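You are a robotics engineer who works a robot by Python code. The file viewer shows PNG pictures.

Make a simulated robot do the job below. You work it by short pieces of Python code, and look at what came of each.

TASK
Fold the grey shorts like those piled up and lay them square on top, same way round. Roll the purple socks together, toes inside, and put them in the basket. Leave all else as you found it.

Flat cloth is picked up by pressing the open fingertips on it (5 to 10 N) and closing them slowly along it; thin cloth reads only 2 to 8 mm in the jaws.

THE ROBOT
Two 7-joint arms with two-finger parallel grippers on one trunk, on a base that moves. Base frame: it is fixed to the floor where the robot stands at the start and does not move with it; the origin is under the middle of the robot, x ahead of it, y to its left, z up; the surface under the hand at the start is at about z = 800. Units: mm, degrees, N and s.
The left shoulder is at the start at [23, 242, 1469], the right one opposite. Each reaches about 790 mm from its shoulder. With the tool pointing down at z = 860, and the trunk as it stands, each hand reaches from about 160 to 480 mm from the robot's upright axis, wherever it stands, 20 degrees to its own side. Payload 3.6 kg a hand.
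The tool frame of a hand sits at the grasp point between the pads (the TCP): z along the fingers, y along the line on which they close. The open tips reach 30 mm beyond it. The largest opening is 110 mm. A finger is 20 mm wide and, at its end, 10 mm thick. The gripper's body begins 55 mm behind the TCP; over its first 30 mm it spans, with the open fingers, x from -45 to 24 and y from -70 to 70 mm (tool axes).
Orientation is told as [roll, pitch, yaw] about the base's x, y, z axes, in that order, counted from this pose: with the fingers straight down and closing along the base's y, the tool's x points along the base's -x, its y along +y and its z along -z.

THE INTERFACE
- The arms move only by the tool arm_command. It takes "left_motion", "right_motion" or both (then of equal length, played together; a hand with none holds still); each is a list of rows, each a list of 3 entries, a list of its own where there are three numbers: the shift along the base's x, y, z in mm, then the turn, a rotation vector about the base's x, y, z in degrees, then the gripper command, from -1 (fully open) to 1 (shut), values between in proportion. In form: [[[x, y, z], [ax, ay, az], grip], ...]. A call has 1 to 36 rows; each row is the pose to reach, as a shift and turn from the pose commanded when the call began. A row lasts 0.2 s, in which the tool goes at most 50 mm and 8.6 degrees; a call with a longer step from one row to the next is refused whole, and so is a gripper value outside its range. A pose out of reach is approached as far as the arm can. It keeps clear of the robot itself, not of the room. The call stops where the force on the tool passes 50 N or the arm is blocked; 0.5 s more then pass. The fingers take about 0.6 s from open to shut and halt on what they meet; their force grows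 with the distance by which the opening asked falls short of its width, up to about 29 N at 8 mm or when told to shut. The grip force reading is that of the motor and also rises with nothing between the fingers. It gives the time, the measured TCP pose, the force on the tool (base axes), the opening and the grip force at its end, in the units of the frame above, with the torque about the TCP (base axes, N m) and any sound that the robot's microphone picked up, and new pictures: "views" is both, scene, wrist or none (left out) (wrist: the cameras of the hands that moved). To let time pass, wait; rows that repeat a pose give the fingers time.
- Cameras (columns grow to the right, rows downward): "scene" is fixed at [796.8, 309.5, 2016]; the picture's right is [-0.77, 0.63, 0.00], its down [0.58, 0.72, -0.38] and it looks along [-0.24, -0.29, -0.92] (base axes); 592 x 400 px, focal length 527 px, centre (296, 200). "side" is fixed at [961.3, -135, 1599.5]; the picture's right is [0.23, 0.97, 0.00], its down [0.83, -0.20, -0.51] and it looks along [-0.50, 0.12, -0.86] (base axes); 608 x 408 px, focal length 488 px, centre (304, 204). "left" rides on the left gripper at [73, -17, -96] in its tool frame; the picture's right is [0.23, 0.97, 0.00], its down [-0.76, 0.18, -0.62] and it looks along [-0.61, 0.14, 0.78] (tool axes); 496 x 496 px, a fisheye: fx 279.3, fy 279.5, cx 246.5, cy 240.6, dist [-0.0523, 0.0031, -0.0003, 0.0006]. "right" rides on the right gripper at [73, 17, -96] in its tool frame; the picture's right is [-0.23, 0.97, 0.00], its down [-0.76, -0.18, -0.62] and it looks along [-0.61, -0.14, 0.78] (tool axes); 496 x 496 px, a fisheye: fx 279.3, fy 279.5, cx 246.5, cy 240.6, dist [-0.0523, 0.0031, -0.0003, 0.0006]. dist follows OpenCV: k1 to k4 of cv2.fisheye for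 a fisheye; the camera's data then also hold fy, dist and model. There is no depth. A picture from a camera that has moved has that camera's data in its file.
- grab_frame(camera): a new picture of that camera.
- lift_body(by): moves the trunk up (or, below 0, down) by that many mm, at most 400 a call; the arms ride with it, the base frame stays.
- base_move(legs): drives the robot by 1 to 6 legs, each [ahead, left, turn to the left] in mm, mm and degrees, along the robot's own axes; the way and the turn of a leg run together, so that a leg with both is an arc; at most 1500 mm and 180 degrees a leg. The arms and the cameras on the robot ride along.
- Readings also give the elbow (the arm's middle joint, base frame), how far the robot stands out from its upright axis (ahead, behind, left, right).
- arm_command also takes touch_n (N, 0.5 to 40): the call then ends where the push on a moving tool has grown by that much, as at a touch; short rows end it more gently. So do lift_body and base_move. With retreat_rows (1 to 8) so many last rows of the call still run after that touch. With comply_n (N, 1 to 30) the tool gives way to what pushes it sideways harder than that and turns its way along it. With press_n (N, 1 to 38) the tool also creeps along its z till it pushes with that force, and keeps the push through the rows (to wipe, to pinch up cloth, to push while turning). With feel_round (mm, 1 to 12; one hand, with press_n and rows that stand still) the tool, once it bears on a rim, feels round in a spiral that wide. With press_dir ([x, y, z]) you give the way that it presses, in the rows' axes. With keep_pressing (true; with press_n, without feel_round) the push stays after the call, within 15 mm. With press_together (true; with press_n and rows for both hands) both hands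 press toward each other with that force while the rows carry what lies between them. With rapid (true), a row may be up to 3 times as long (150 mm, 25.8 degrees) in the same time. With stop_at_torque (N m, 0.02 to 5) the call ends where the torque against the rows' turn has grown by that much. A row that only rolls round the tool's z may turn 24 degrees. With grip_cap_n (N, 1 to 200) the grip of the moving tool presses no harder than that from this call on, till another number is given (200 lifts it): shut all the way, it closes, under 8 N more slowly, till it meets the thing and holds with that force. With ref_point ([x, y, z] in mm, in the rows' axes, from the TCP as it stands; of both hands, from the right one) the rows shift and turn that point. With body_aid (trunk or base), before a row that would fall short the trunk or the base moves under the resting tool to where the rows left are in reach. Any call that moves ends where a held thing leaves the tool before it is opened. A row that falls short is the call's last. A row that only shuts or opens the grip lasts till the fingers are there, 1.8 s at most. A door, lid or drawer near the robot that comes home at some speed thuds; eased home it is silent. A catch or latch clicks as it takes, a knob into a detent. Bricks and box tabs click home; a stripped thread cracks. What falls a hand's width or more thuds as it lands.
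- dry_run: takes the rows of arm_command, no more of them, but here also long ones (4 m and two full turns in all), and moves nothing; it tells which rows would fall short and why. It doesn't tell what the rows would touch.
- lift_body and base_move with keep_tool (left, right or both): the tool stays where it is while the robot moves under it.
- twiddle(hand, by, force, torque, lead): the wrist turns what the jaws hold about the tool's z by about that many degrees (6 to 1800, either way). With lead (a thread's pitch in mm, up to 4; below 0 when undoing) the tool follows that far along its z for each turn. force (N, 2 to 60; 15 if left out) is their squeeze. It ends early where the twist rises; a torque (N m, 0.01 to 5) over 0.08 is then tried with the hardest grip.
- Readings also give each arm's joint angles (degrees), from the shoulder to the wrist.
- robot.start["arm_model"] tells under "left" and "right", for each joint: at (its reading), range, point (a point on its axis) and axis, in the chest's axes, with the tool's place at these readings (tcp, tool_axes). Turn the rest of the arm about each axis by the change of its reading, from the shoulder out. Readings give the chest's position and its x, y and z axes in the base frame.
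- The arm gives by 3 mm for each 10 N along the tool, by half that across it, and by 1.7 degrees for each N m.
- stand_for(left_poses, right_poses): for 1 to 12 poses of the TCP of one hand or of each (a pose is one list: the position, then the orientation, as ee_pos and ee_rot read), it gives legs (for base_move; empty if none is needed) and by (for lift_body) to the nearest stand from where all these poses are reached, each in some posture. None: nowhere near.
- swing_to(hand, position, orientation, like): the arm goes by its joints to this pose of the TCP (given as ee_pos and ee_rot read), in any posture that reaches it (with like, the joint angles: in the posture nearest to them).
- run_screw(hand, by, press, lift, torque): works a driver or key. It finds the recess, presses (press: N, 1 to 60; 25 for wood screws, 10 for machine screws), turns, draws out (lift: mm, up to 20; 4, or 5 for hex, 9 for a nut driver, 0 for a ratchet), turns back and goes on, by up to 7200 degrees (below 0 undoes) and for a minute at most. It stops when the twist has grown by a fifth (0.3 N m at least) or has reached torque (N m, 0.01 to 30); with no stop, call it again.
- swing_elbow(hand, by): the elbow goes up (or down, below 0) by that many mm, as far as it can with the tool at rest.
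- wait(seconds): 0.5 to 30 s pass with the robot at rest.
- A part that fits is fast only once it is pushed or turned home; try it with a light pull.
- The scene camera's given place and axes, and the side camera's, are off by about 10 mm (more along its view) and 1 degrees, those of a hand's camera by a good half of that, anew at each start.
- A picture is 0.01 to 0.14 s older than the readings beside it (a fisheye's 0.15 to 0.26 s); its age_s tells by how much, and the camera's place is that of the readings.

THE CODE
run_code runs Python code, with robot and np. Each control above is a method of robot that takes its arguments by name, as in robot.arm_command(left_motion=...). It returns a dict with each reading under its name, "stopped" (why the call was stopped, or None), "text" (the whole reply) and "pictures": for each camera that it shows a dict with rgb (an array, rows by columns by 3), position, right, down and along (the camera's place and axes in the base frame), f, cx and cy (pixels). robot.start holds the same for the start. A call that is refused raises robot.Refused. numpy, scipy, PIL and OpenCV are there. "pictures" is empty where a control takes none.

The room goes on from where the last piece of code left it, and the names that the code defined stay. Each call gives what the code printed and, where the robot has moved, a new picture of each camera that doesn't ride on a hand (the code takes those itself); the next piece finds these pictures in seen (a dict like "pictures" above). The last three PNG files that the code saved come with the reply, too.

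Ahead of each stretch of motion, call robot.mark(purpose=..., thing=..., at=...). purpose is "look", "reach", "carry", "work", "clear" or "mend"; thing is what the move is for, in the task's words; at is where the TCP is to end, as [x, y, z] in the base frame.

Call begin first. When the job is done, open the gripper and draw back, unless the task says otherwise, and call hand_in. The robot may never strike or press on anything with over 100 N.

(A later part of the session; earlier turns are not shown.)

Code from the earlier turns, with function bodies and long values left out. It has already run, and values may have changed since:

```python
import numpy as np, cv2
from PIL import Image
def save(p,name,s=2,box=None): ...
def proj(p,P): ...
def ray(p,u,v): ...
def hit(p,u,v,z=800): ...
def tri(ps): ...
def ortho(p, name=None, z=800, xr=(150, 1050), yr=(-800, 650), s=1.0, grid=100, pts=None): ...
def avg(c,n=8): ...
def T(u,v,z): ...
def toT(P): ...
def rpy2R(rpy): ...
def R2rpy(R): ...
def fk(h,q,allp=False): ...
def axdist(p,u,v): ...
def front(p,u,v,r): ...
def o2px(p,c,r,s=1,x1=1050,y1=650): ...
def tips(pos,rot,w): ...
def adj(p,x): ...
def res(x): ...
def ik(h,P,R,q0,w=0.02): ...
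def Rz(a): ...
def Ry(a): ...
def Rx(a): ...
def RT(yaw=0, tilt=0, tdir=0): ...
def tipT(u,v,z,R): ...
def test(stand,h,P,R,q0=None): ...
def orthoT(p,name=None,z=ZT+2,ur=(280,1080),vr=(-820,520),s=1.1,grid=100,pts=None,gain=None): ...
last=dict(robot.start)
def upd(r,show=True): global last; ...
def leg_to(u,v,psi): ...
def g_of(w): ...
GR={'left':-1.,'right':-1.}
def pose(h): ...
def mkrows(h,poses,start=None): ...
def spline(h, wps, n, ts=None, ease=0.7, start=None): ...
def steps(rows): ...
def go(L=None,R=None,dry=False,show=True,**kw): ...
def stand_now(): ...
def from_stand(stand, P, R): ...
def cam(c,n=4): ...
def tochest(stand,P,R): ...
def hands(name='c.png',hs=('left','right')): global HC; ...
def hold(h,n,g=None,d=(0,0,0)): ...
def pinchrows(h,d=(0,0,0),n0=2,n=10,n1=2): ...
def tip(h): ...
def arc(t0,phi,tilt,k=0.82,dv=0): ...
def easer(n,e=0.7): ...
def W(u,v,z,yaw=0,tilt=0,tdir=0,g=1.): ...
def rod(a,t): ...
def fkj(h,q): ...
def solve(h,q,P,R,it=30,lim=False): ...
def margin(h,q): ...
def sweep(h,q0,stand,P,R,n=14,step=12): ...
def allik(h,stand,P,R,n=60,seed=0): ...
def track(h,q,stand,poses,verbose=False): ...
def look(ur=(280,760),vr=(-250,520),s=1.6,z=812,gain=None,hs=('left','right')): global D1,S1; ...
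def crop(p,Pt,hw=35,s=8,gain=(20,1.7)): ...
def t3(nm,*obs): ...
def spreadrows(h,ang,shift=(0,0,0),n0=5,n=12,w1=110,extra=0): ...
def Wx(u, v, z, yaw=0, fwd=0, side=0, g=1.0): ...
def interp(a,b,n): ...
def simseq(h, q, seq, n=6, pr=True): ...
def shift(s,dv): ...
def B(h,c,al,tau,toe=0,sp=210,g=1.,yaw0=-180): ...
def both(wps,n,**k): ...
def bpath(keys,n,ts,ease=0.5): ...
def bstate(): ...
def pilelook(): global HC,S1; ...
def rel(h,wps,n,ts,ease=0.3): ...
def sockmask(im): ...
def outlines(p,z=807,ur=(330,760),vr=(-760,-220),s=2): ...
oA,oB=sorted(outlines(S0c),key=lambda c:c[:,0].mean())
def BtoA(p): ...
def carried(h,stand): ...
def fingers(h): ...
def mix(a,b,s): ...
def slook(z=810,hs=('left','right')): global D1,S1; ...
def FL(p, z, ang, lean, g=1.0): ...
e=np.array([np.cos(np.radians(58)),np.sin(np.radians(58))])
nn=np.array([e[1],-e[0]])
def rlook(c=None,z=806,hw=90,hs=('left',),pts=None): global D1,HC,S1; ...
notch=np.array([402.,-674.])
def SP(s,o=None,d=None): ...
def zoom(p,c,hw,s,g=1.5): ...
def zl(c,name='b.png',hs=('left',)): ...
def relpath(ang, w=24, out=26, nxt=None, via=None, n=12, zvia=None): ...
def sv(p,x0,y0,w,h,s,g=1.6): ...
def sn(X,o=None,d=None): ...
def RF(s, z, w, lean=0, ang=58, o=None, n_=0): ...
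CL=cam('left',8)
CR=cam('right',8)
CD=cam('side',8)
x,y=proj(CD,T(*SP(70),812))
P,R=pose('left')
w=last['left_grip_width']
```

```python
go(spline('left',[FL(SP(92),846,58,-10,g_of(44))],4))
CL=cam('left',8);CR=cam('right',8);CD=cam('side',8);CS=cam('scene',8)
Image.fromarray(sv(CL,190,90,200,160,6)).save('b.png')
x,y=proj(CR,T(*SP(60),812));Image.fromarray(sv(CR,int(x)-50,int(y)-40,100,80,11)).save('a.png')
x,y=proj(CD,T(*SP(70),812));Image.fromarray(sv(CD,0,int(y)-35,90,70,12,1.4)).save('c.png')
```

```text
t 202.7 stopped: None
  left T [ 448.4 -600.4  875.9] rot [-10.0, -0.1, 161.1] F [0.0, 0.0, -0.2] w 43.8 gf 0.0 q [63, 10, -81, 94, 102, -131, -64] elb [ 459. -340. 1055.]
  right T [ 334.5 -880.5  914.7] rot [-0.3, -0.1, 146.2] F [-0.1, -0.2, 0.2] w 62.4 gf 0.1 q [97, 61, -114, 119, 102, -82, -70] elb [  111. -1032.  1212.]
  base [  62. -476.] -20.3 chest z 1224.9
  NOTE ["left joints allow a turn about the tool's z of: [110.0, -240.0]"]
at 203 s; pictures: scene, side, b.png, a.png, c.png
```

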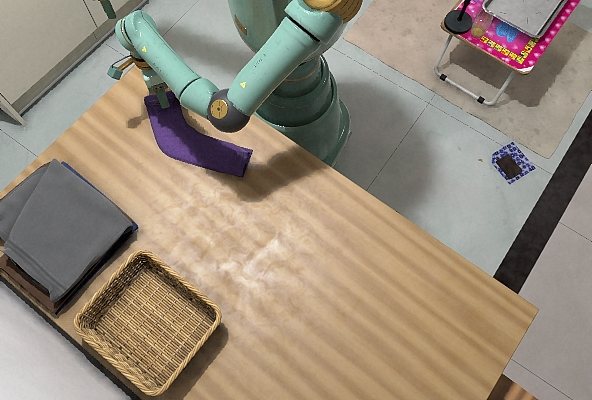

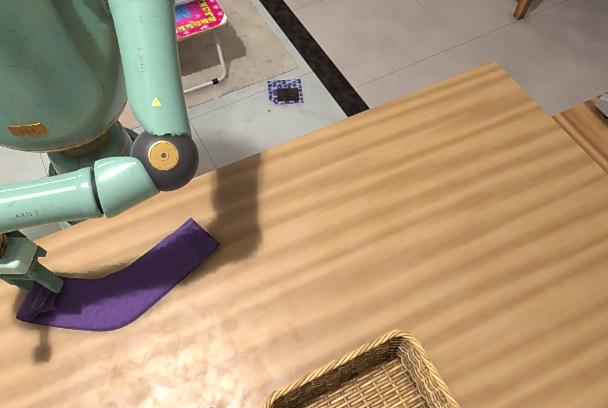

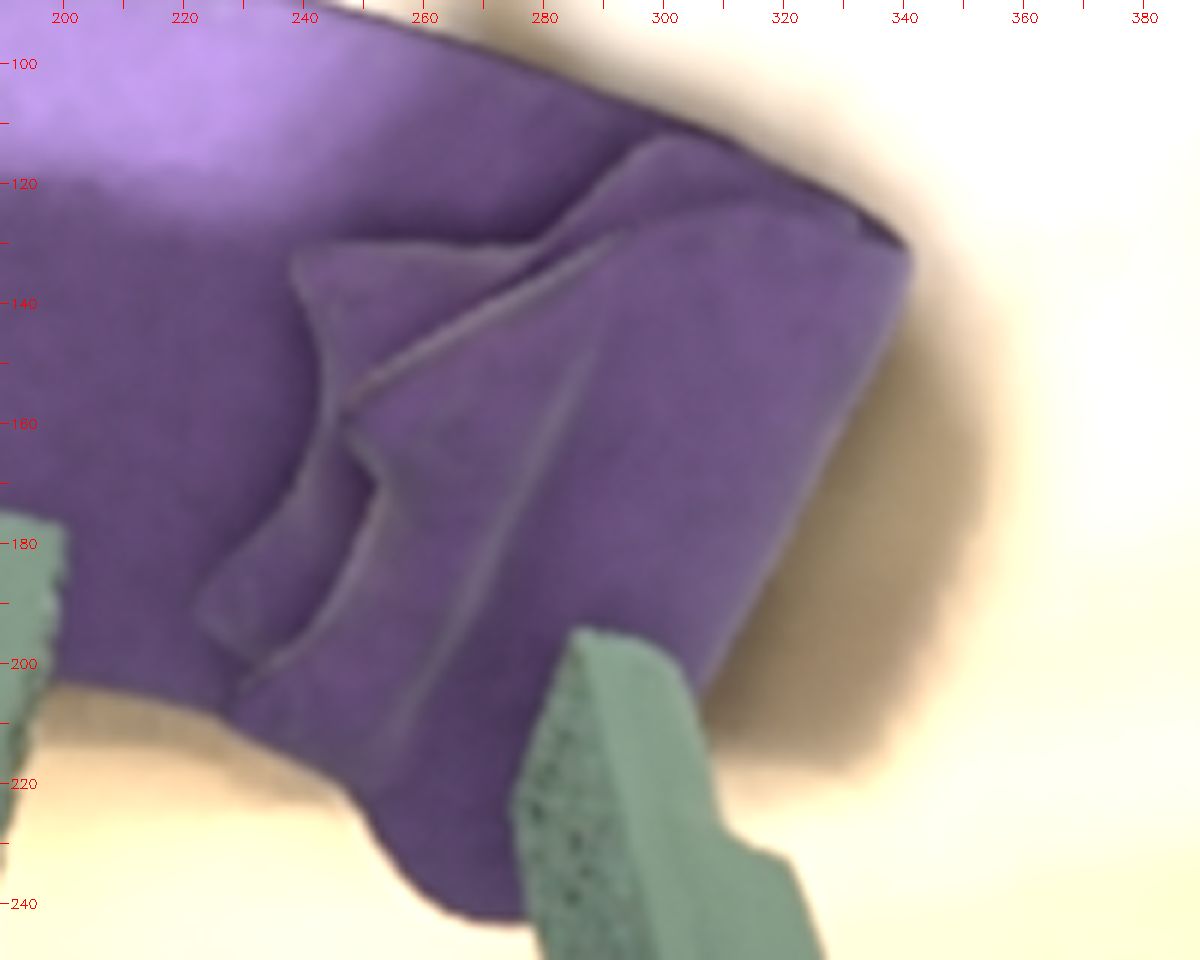

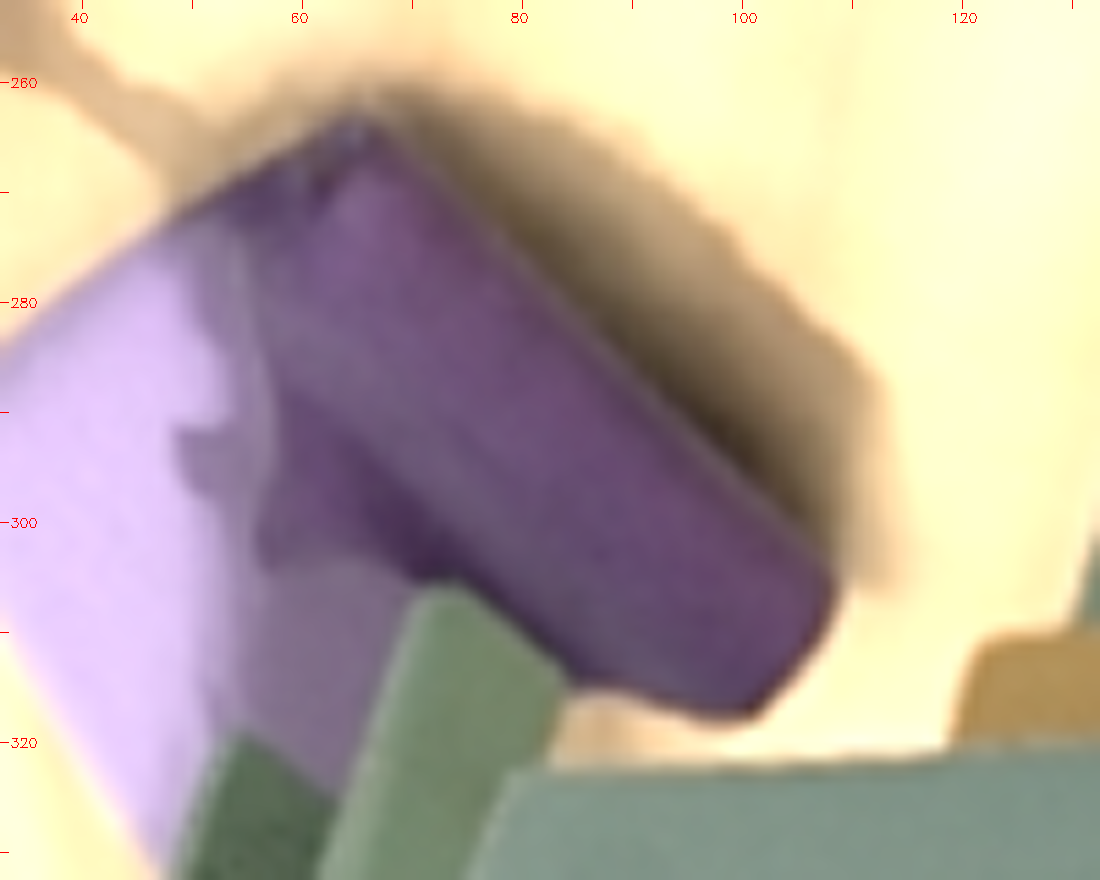

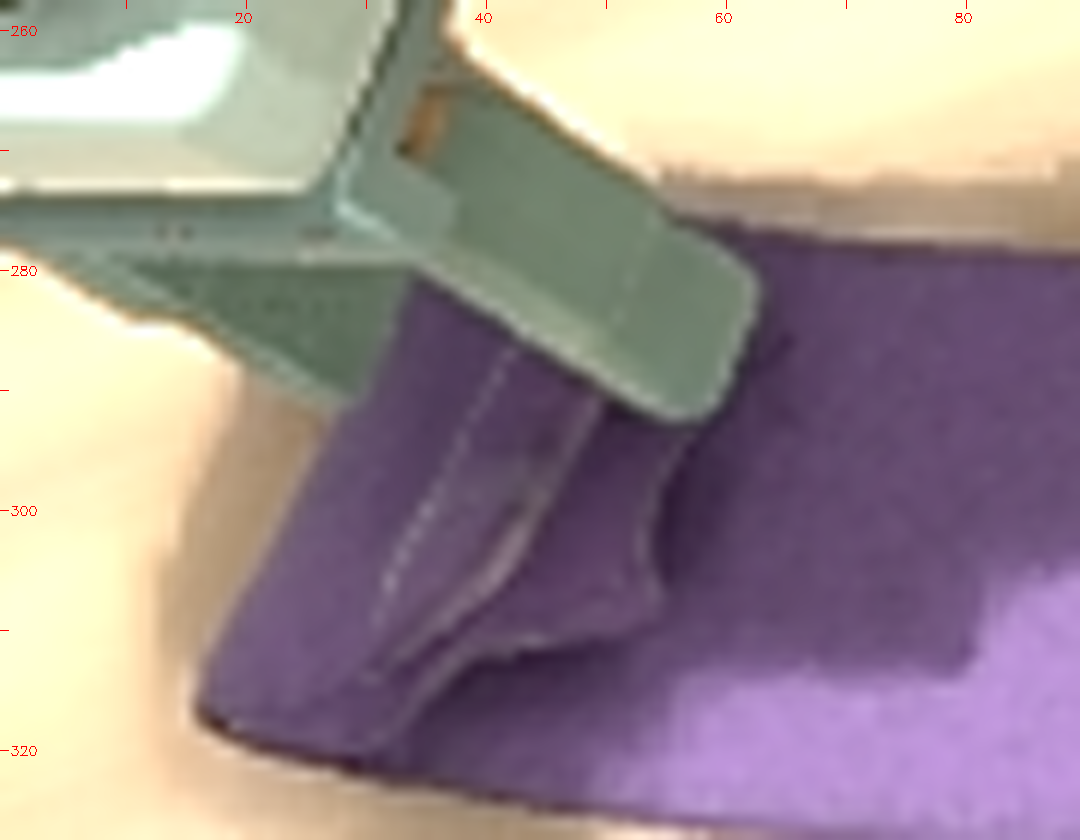

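```python
print([sn(toT(hit(CL,*a,810))) for a in[(341,132),(324,168),(307,205)]],[sn(toT(hit(CR,*a,806))) for a in[(68,265),(88,284),(107,303)]])
print(sn(t3('far spike',(CL,247,158),(CR,56,303))))
notch=notch+4*nn
def biterows(d,shift,n0=3,n=9,n1=3):
    P,R=pose('left');g0=GR['left'];D=T(d[0],d[1],0)*shift
    out=[(P,R,g0)]*(n0-1)+[(P+D/n*.8,R,g0)]
    out+=[(P+D*min(1,(i+1.8)/n),R,g0+(1-g0)*(i+1)/n) for i in range(n)]
    return out+[(P+D,R,1.)]*n1
go(spline('left',[FL(SP(64),845,58,-12,g_of(44)),FL(SP(54),830,58,-12,g_of(44)),FL(SP(55),811,58,-12,g_of(44))],8))
go(biterows(e,20),press_n=6,press_dir=[0,0,-1])
print(sn(tip('left')));zl((*SP(75),815),hs=('left','right'))
```

```text
[array([ 52.,  45., 810.]), array([ 54.,  19., 810.]), array([ 56., -10., 810.])] [array([ 45.,  43., 806.]), array([ 44.,   6., 806.]), array([ 47., -33., 806.])]
far spike [ 470. -599.  832.] [0.3 0.3]
[100.  18. 832.]
t 204.8 stopped: None
  left T [ 431.  -634.9  840.9] rot [-11.8, 0.1, 161.1] F [0.1, -0.1, 0.5] w 43.8 gf 0.1 q [60, 2, -83, 84, 94, -127, -68] elb [ 434. -379. 1040.]
  right T [ 334.6 -880.4  914.8] rot [-0.3, -0.1, 146.2] F [-0.2, -0.1, 0.1] w 62.4 gf 0.0 q [97, 61, -114, 119, 102, -82, -70] elb [  111. -1032.  1212.]
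  base [  62. -476.] -20.3 chest z 1224.9
  NOTE ["left joints allow a turn about the tool's z of: [100.0, -240.0]"]
t 212.7 stopped: None
  left T [ 440.5 -619.3  835.6] rot [-11.9, 0.4, 160.9] F [-1.2, -2.0, 6.0] w 7.4 gf 6.9 q [60, 5, -83, 86, 92, -126, -69] elb [ 439. -363. 1037.]
  right T [ 334.2 -880.6  914.9] rot [-0.4, -0.1, 146.2] F [0.0, -0.2, 0.0] w 62.4 gf 0.0 q [97, 61, -114, 119, 102, -82, -70] elb [  111. -1032.  1212.]
  base [  62. -476.] -20.3 chest z 1225.0
  NOTE ["left joints allow a turn about the tool's z of: [100.0, -240.0]"]
[ 73.  -0. 806.]
at 213 s; pictures: scene, side, b.png
```

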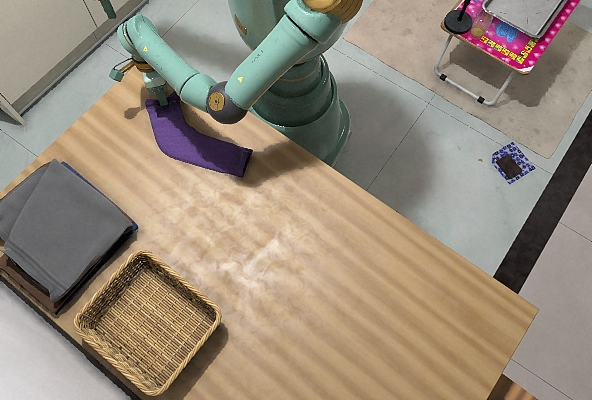

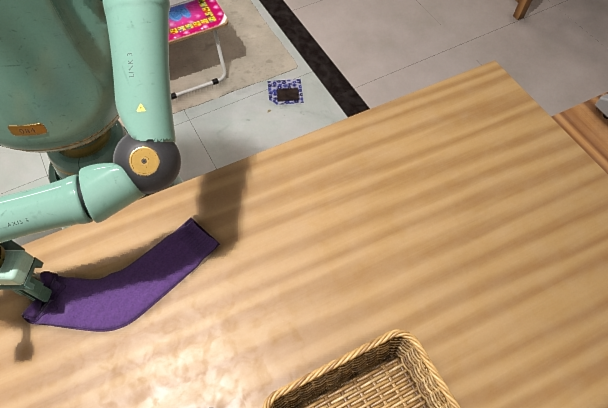

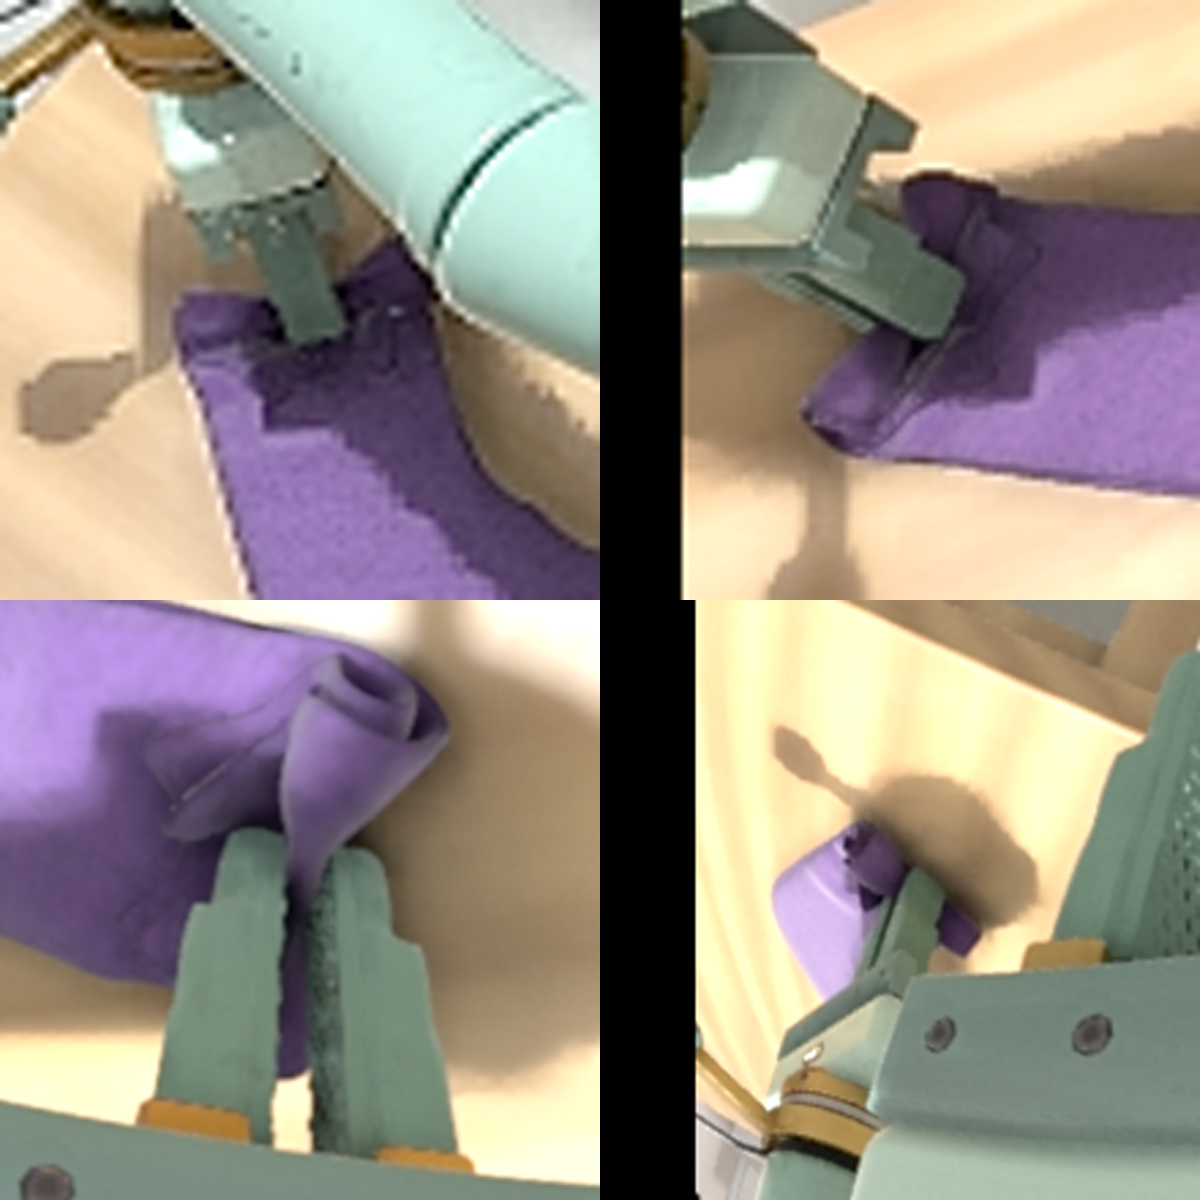

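```python
wp=[FL(SP(76),822,58,-6),FL(SP(88),838,58,8),FL(SP(106),841,58,24),FL(SP(119),829,58,35)]
L=spline('left',wp,11,ts=[.2,.47,.74,1],ease=.5)
robot.mark(purpose='work',thing='purple socks',at=[float(x) for x in wp[-1][0]])
go(L)
print(sn(tip('left')));zl((*SP(110),815),hs=('left','right'))
CL=cam('left',8);Image.fromarray(sv(CL,150,90,200,160,6)).save('a.png')
```

```text
t 215.4 stopped: None
  left T [ 478.6 -559.2  851.8] rot [34.7, -0.3, 160.8] F [0.0, -0.6, 0.8] w 6.7 gf 4.8 q [41, 30, -52, 97, 99, -91, -119] elb [ 411. -208.  998.]
  right T [ 334.6 -880.4  914.8] rot [-0.3, -0.1, 146.2] F [-0.1, -0.2, 0.0] w 62.4 gf 0.1 q [97, 61, -114, 119, 102, -82, -70] elb [  111. -1032.  1212.]
  base [  62. -476.] -20.3 chest z 1225.0
  NOTE ["left joints allow a turn about the tool's z of: [50.0, -290.0]"]
[121.  -0. 827.]
at 215 s; pictures: scene, side, b.png, a.png
```

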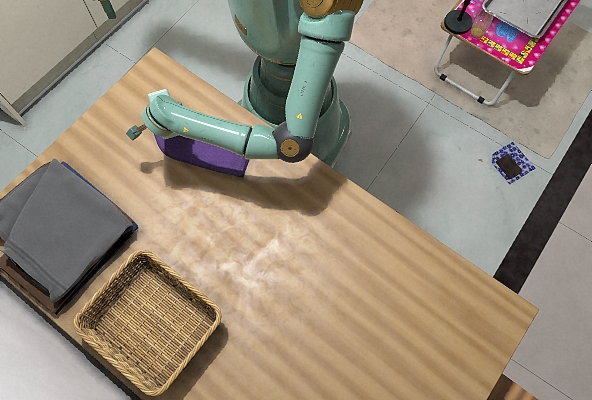

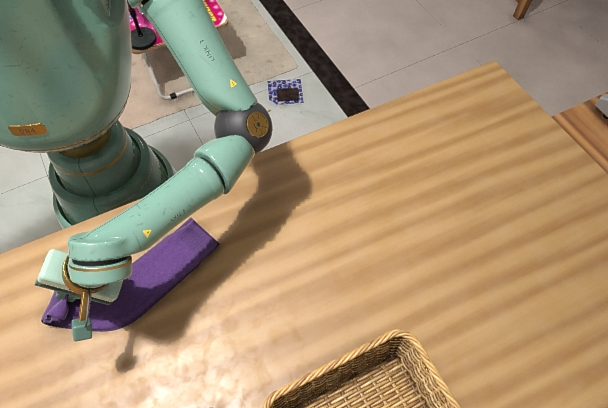

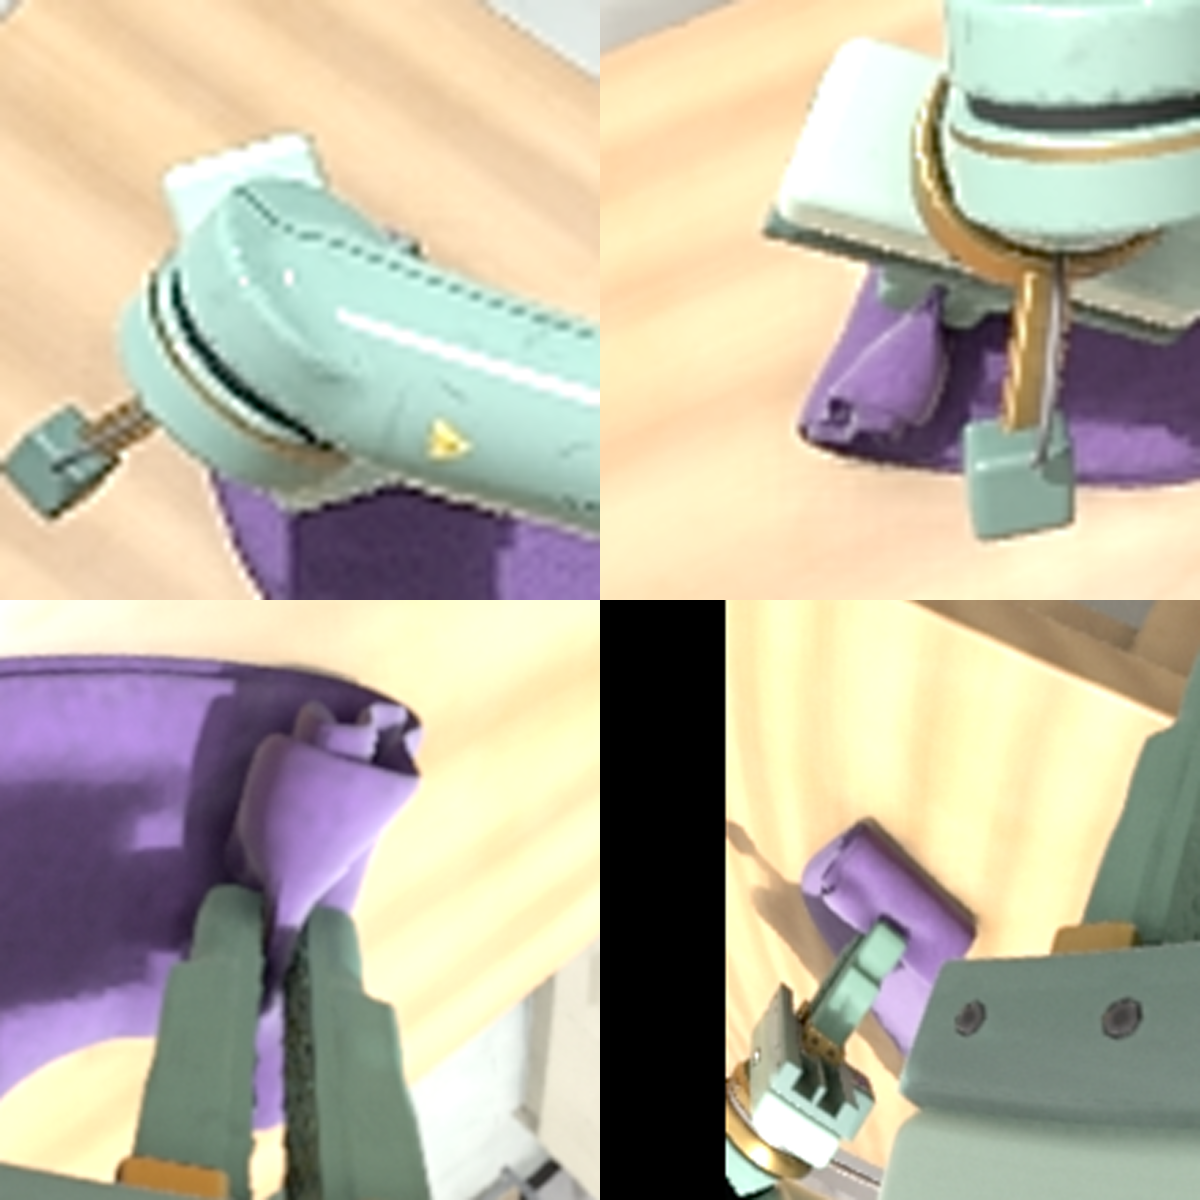

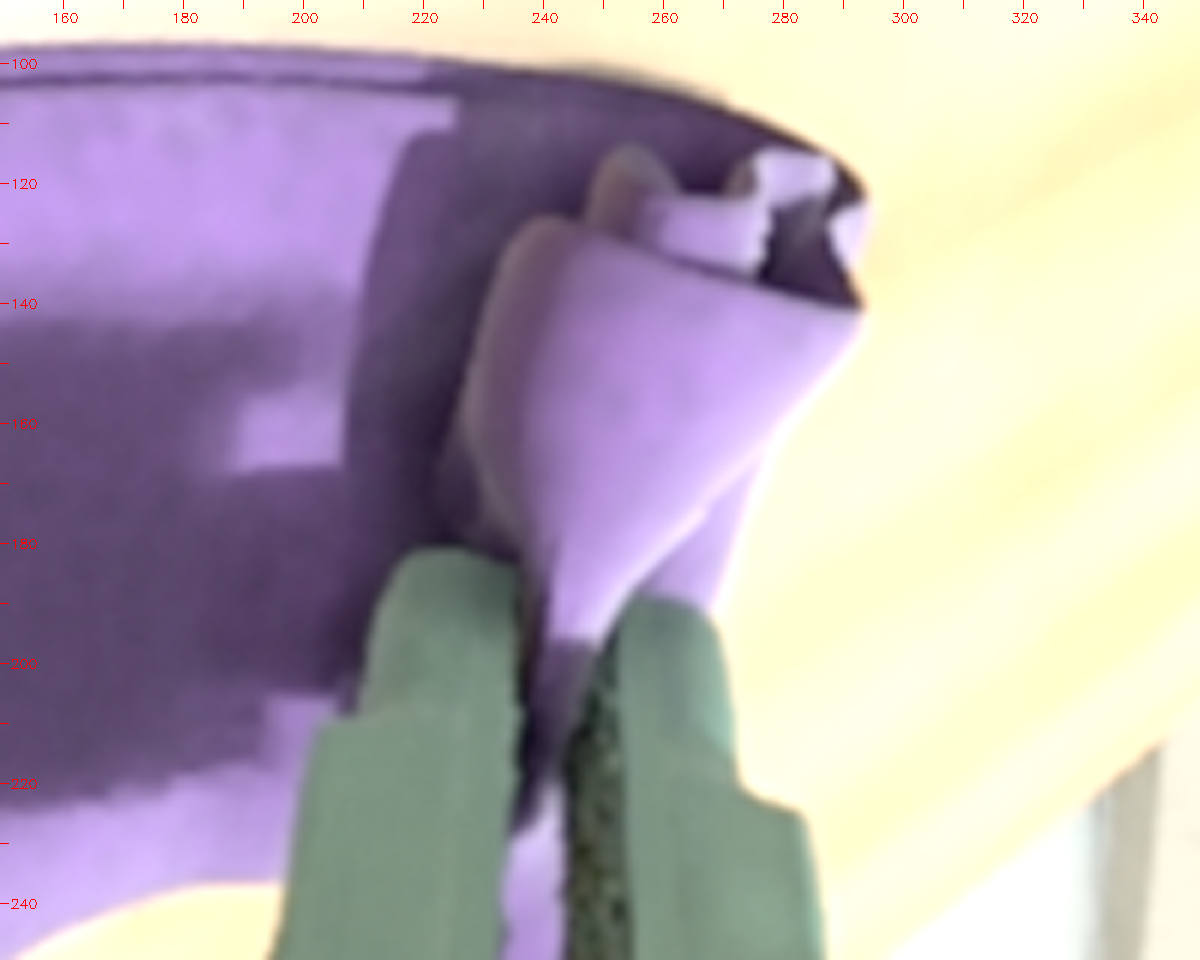

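```python
L=[RF(s,z,w,l) for s,z,w,l in[(119,829,12,32),(120,829,18,26),(122,829,24,19),(124,829,30,12),(127,828,34,5),(130,826,36,-1),(132,824,36,-5),(132,822,36,-6)]]
go(L)
go(hold('left',6),press_n=6,press_dir=[0,0,-1])
print(sn(tip('left')));zl((*SP(120),815),hs=('left','right'))
CL=cam('left',8);Image.fromarray(sv(CL,190,90,200,160,6)).save('a.png')
```

```text
t 217.2 stopped: None
  left T [ 482.7 -551.4  853.9] rot [-5.4, 0.3, 161.3] F [-0.3, 0.0, 0.4] w 36.8 gf 0.1 q [58, 21, -75, 98, 94, -122, -78] elb [ 457. -277. 1039.]
  right T [ 334.6 -880.3  914.8] rot [-0.3, -0.1, 146.2] F [0.0, -0.1, 0.0] w 62.4 gf 0.2 q [97, 61, -114, 119, 102, -82, -70] elb [  111. -1032.  1212.]
  base [  62. -476.] -20.3 chest z 1225.3
  NOTE ["left joints allow a turn about the tool's z of: [90.0, -250.0]"]
t 219.0 stopped: None
  left T [ 482.9 -551.7  845.3] rot [-5.7, 0.4, 161.4] F [-0.6, 0.1, 2.9] w 36.8 gf 0.1 q [57, 20, -75, 97, 92, -121, -79] elb [ 454. -278. 1035.]
  right T [ 334.5 -880.4  914.8] rot [-0.3, -0.1, 146.2] F [0.0, -0.1, 0.0] w 62.4 gf 0.1 q [97, 61, -114, 119, 102, -82, -70] elb [  111. -1032.  1212.]
  base [  62. -476.] -20.3 chest z 1225.3
  NOTE ["left joints allow a turn about the tool's z of: [90.0, -250.0]"]
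[150.   0. 815.]
at 224 s; pictures: scene, side, b.png, a.png
```

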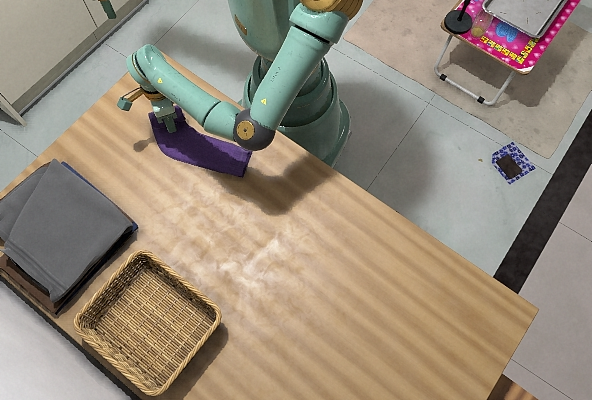

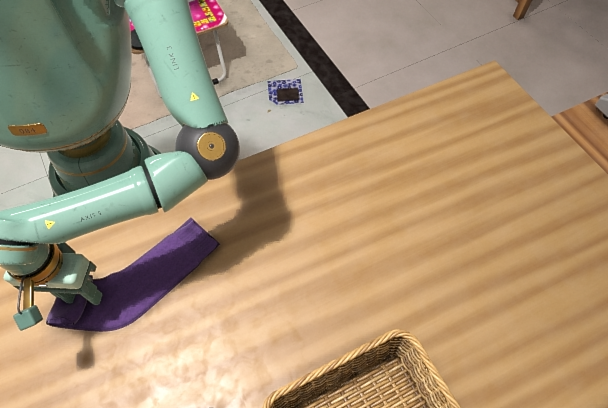

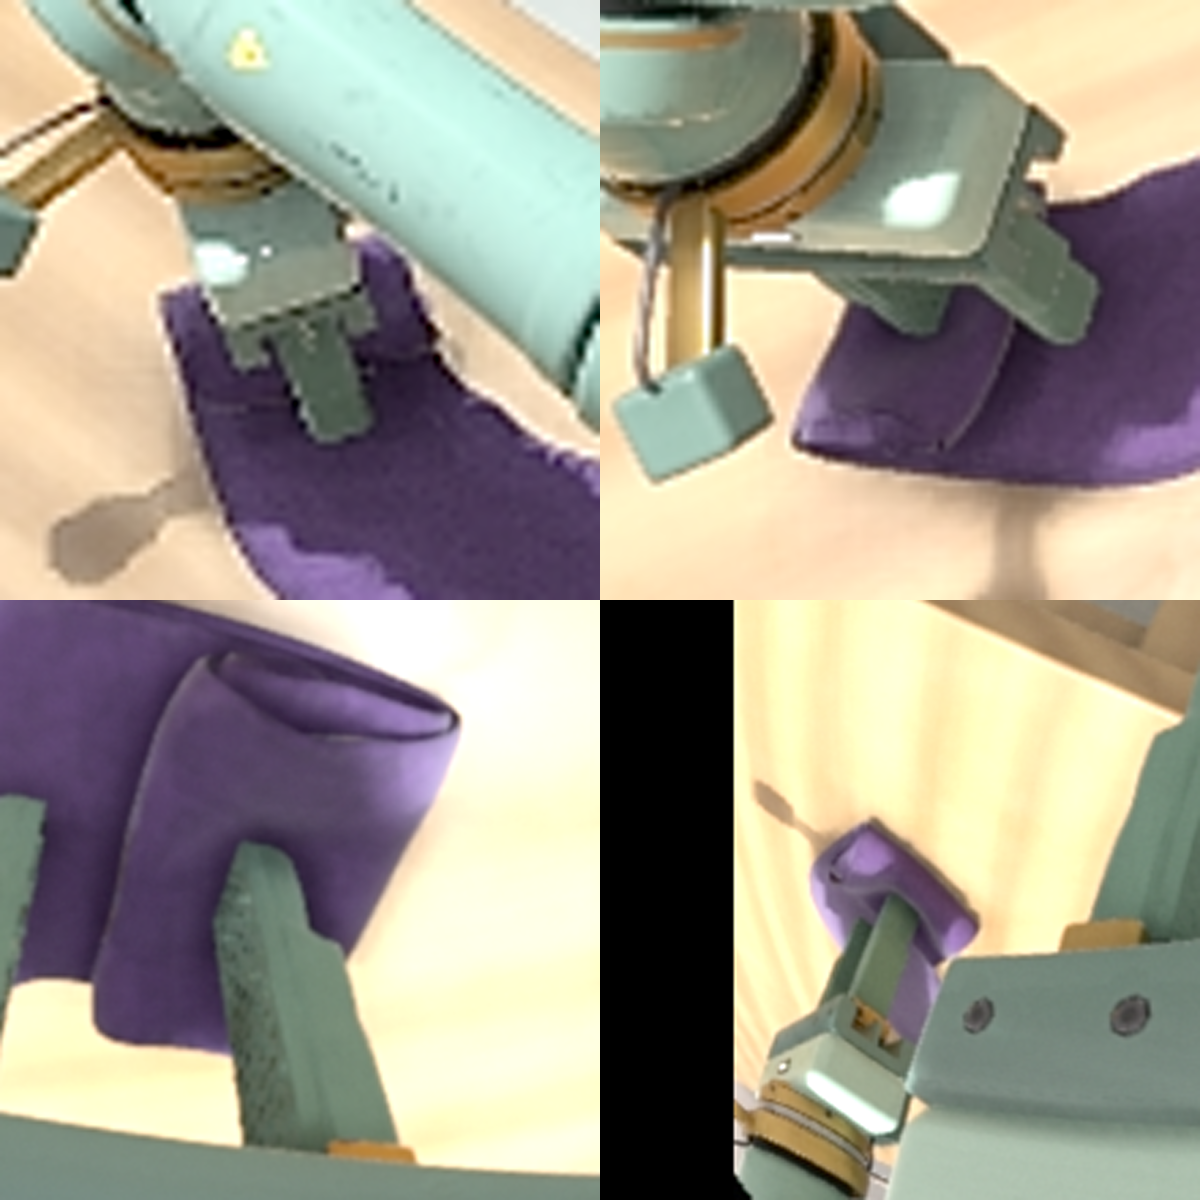

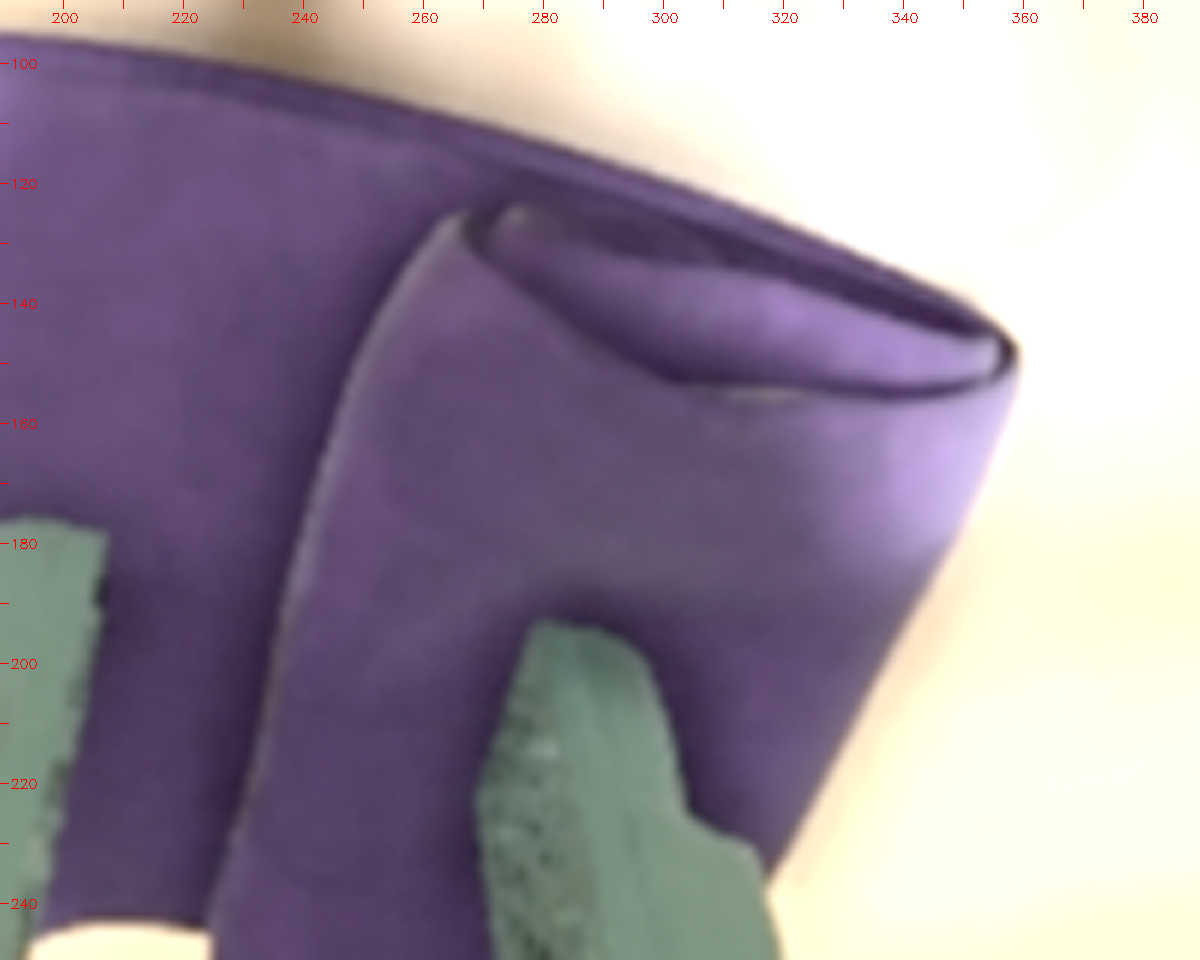

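```python
print('nose',[sn(toT(hit(CL,*a,809))) for a in[(359,149),(340,195),(318,235)]])
print('front',[sn(toT(hit(CL,*a,813))) for a in[(266,125),(245,160),(236,195),(225,243)]])
S1=cam('scene',4);D1=cam('side',4)
oB=oA+np.array([-4.,-8.])
a=[orthoT(p,None,z=809,ur=(340,640),vr=(-740,-250),s=2.6,grid=50,gain=(10,1.5),pts=oB[::25]) for p in(S1,D1)]
Image.fromarray(np.vstack(a)).save('a.png')
def clipP(poly,p,d):
    # keep the side where (x-p).d>=0
    out=[];f=(poly-p)@d
    for i in range(len(poly)):
        j=(i+1)%len(poly)
        if f[i]>=0: out.append(poly[i])
        if f[i]*f[j]<0: out.append(poly[i]+(poly[j]-poly[i])*f[i]/(f[i]-f[j]))
    return np.array(out)
def dv(a): return np.array([np.cos(np.radians(a)),np.sin(np.radians(a))])
def cl(t):
    # centre line point at run t from the notch
    return SP(t) if t<206 else SP(206)+(t-206)*dv(112)
def flat(lines,draw=None):
    rest=clipP(oB[::3],SP(103),e);stack=[clipP(rest,SP(153),-e)];res=[]
    for k,(t,al) in enumerate(lines):
        p=cl(t);d=dv(al);pan=clipP(rest,p,-d);rest=clipP(rest,p,d)
        over=max(((s-p)@d).max() for s in stack)
        stack=[s-2*np.outer((s-p)@d,d) for s in stack+[pan]];res.append(round(over))
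    if len(rest): stack.append(rest)
    A=np.vstack(stack);d=dv(112);q=np.array([d[1],-d[0]])
    return res,np.ptp(A@d).round(),np.ptp(A@q).round(),stack
ims=[]
for lines in [[(153,58),(206,85),(270,112),(338,112)],[(156,65),(214,88),(276,108),(342,112)],[(158,70),(216,88),(278,104),(342,112)],[(158,70),(216,90),(278,108),(342,114)]]:
    r_=flat(lines);print(lines,r_[:3])
    im=np.full((600,400,3),255,np.uint8);f=lambda X:np.c_[(600-X[:,0])*1.8,(-200-X[:,1])*1.2*1.5][:,:].astype(np.int32)
    cv2.polylines(im,[f(oB)],True,(150,150,150))
    for i,s in enumerate(r_[3]): cv2.polylines(im,[f(s)],True,[(255,0,0),(0,160,0),(0,0,255),(200,120,0),(160,0,160),(0,0,0)][i])
    ims.append(im)
Image.fromarray(np.hstack(ims)).save('b.png')
```

```text
nose [array([103.,  44., 809.]), array([102.,  16., 809.]), array([104., -13., 809.])]
front [array([151.,  42., 813.]), array([157.,  22., 813.]), array([157.,   1., 813.]), array([156., -32., 813.])]
[(153, 58), (206, 85), (270, 112), (338, 112)] ([0, 14, -11, 15], np.float64(83.0), np.float64(100.0))
[(156, 65), (214, 88), (276, 108), (342, 112)] ([1, 10, -4, 8], np.float64(77.0), np.float64(99.0))
[(158, 70), (216, 88), (278, 104), (342, 112)] ([2, 8, -5, 2], np.float64(72.0), np.float64(104.0))
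[(158, 70), (216, 90), (278, 108), (342, 114)] ([2, 9, -6, 6], np.float64(75.0), np.float64(99.0))
at 228 s; pictures: a.png, b.png
```

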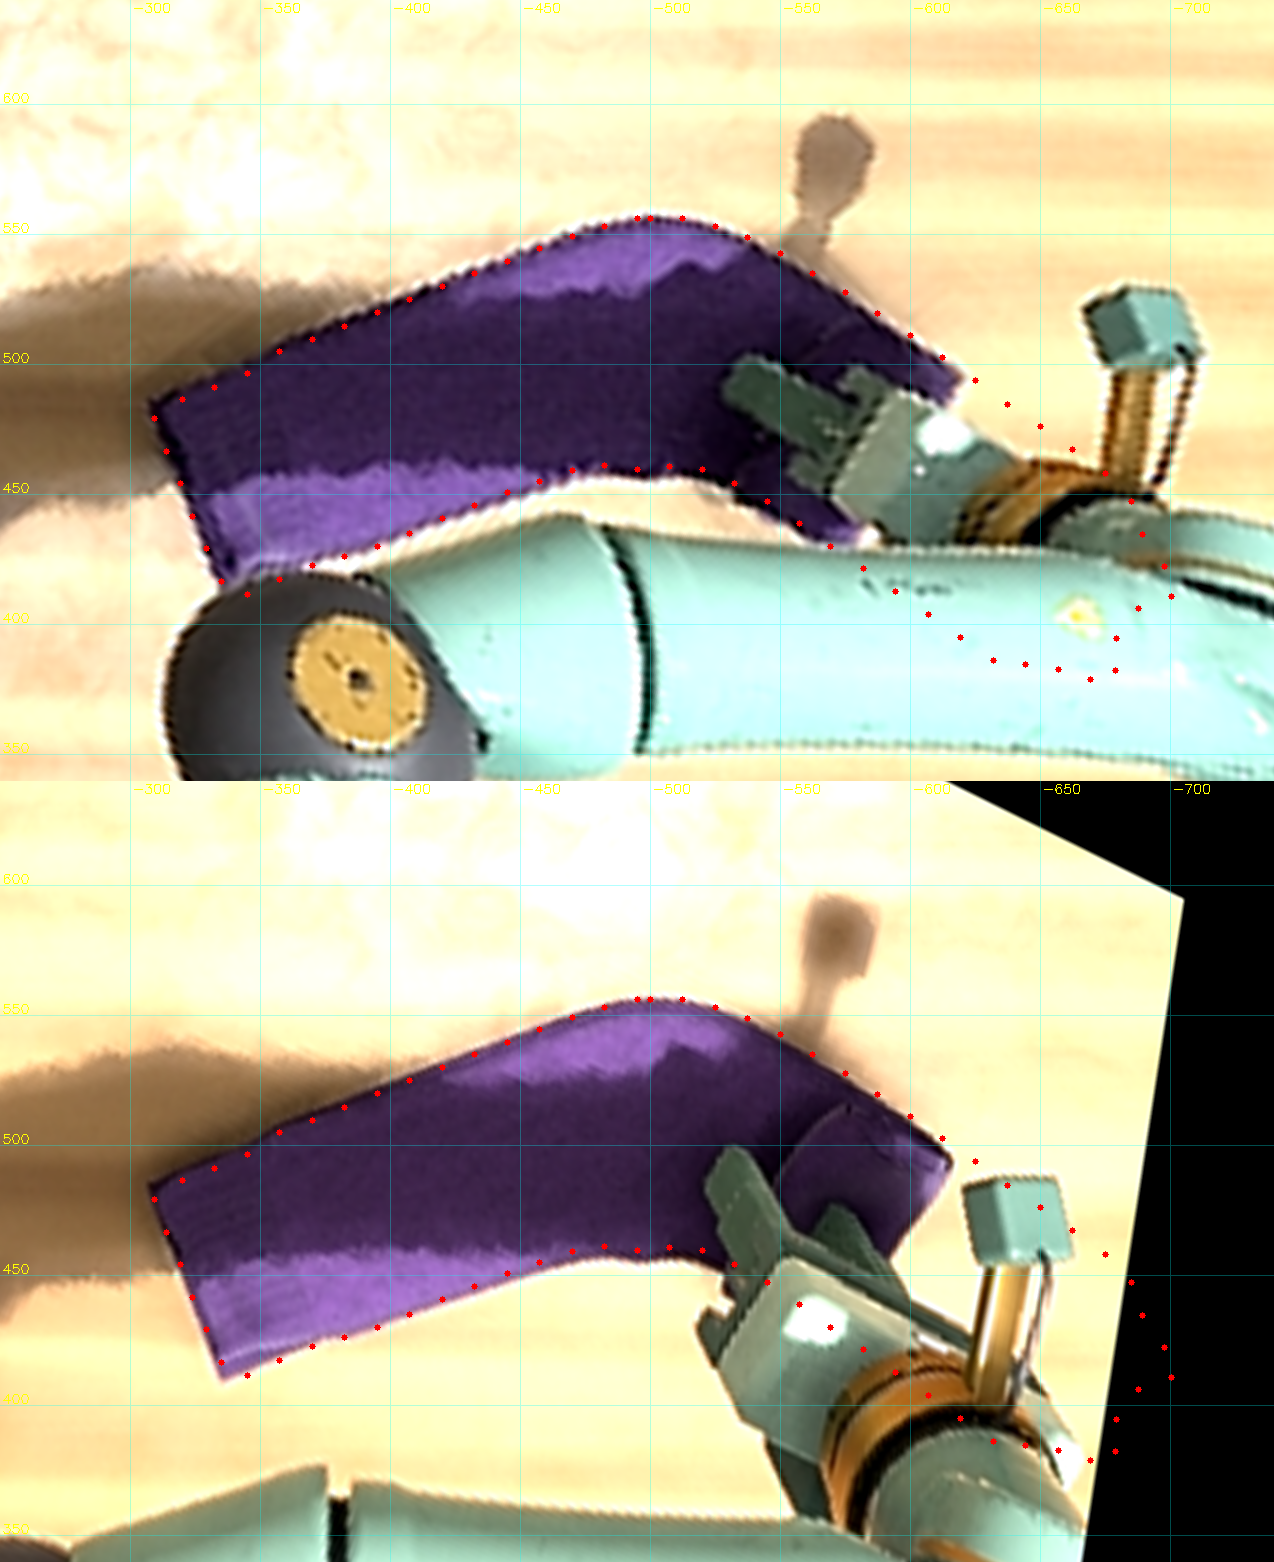

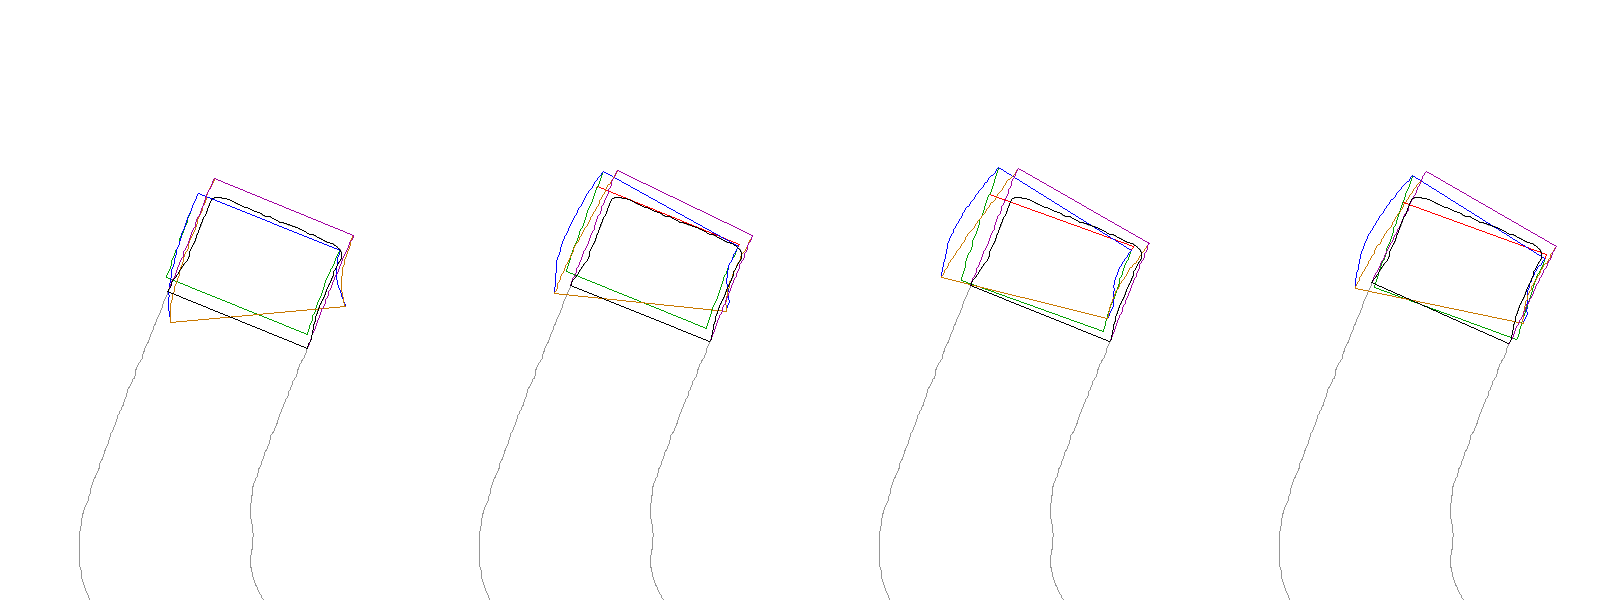

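```python
robot.mark(purpose='reach',thing='purple socks',at=[float(x) for x in FL(SP(125),808,58,-14)[0]])
go(spline('left',[FL(SP(147),834,58,-8,g_of(40)),FL(SP(126),843,58,-12,g_of(45)),FL(SP(107),832,58,-14,g_of(45)),FL(SP(106),812,58,-14,g_of(45))],11,ts=[.25,.5,.75,1]))
CL=cam('left',4);Image.fromarray(sv(CL,130,90,220,160,5)).save('a.png')
def biterows(d,shift,n0=3,n=8,n1=1,g1=1.):
    P,R=pose('left');g0=GR['left'];D=T(d[0],d[1],0)*shift
    out=[(P,R,g0)]*(n0-1)+[(P+D/n*.8,R,g0)]
    out+=[(P+D*min(1,(i+1.8)/(n+.8)),R,g0+(g1-g0)*(i+1)/n) for i in range(n)]
    return out+[(P+D,R,g1)]*n1
```

```text
t 231.2 stopped: None
  left T [ 457.6 -592.5  839.6] rot [-14.1, -0.3, 160.9] F [0.1, 0.1, 0.2] w 43.8 gf 0.3 q [61, 9, -84, 89, 95, -128, -69] elb [ 451. -344. 1045.]
  right T [ 334.5 -880.5  914.8] rot [-0.3, -0.1, 146.2] F [-0.1, -0.2, -0.1] w 62.4 gf 0.0 q [97, 61, -114, 119, 102, -82, -70] elb [  111. -1032.  1212.]
  base [  62. -476.] -20.3 chest z 1225.3
  NOTE ["left joints allow a turn about the tool's z of: [100.0, -240.0]"]
at 231 s; pictures: scene, side, a.png
```

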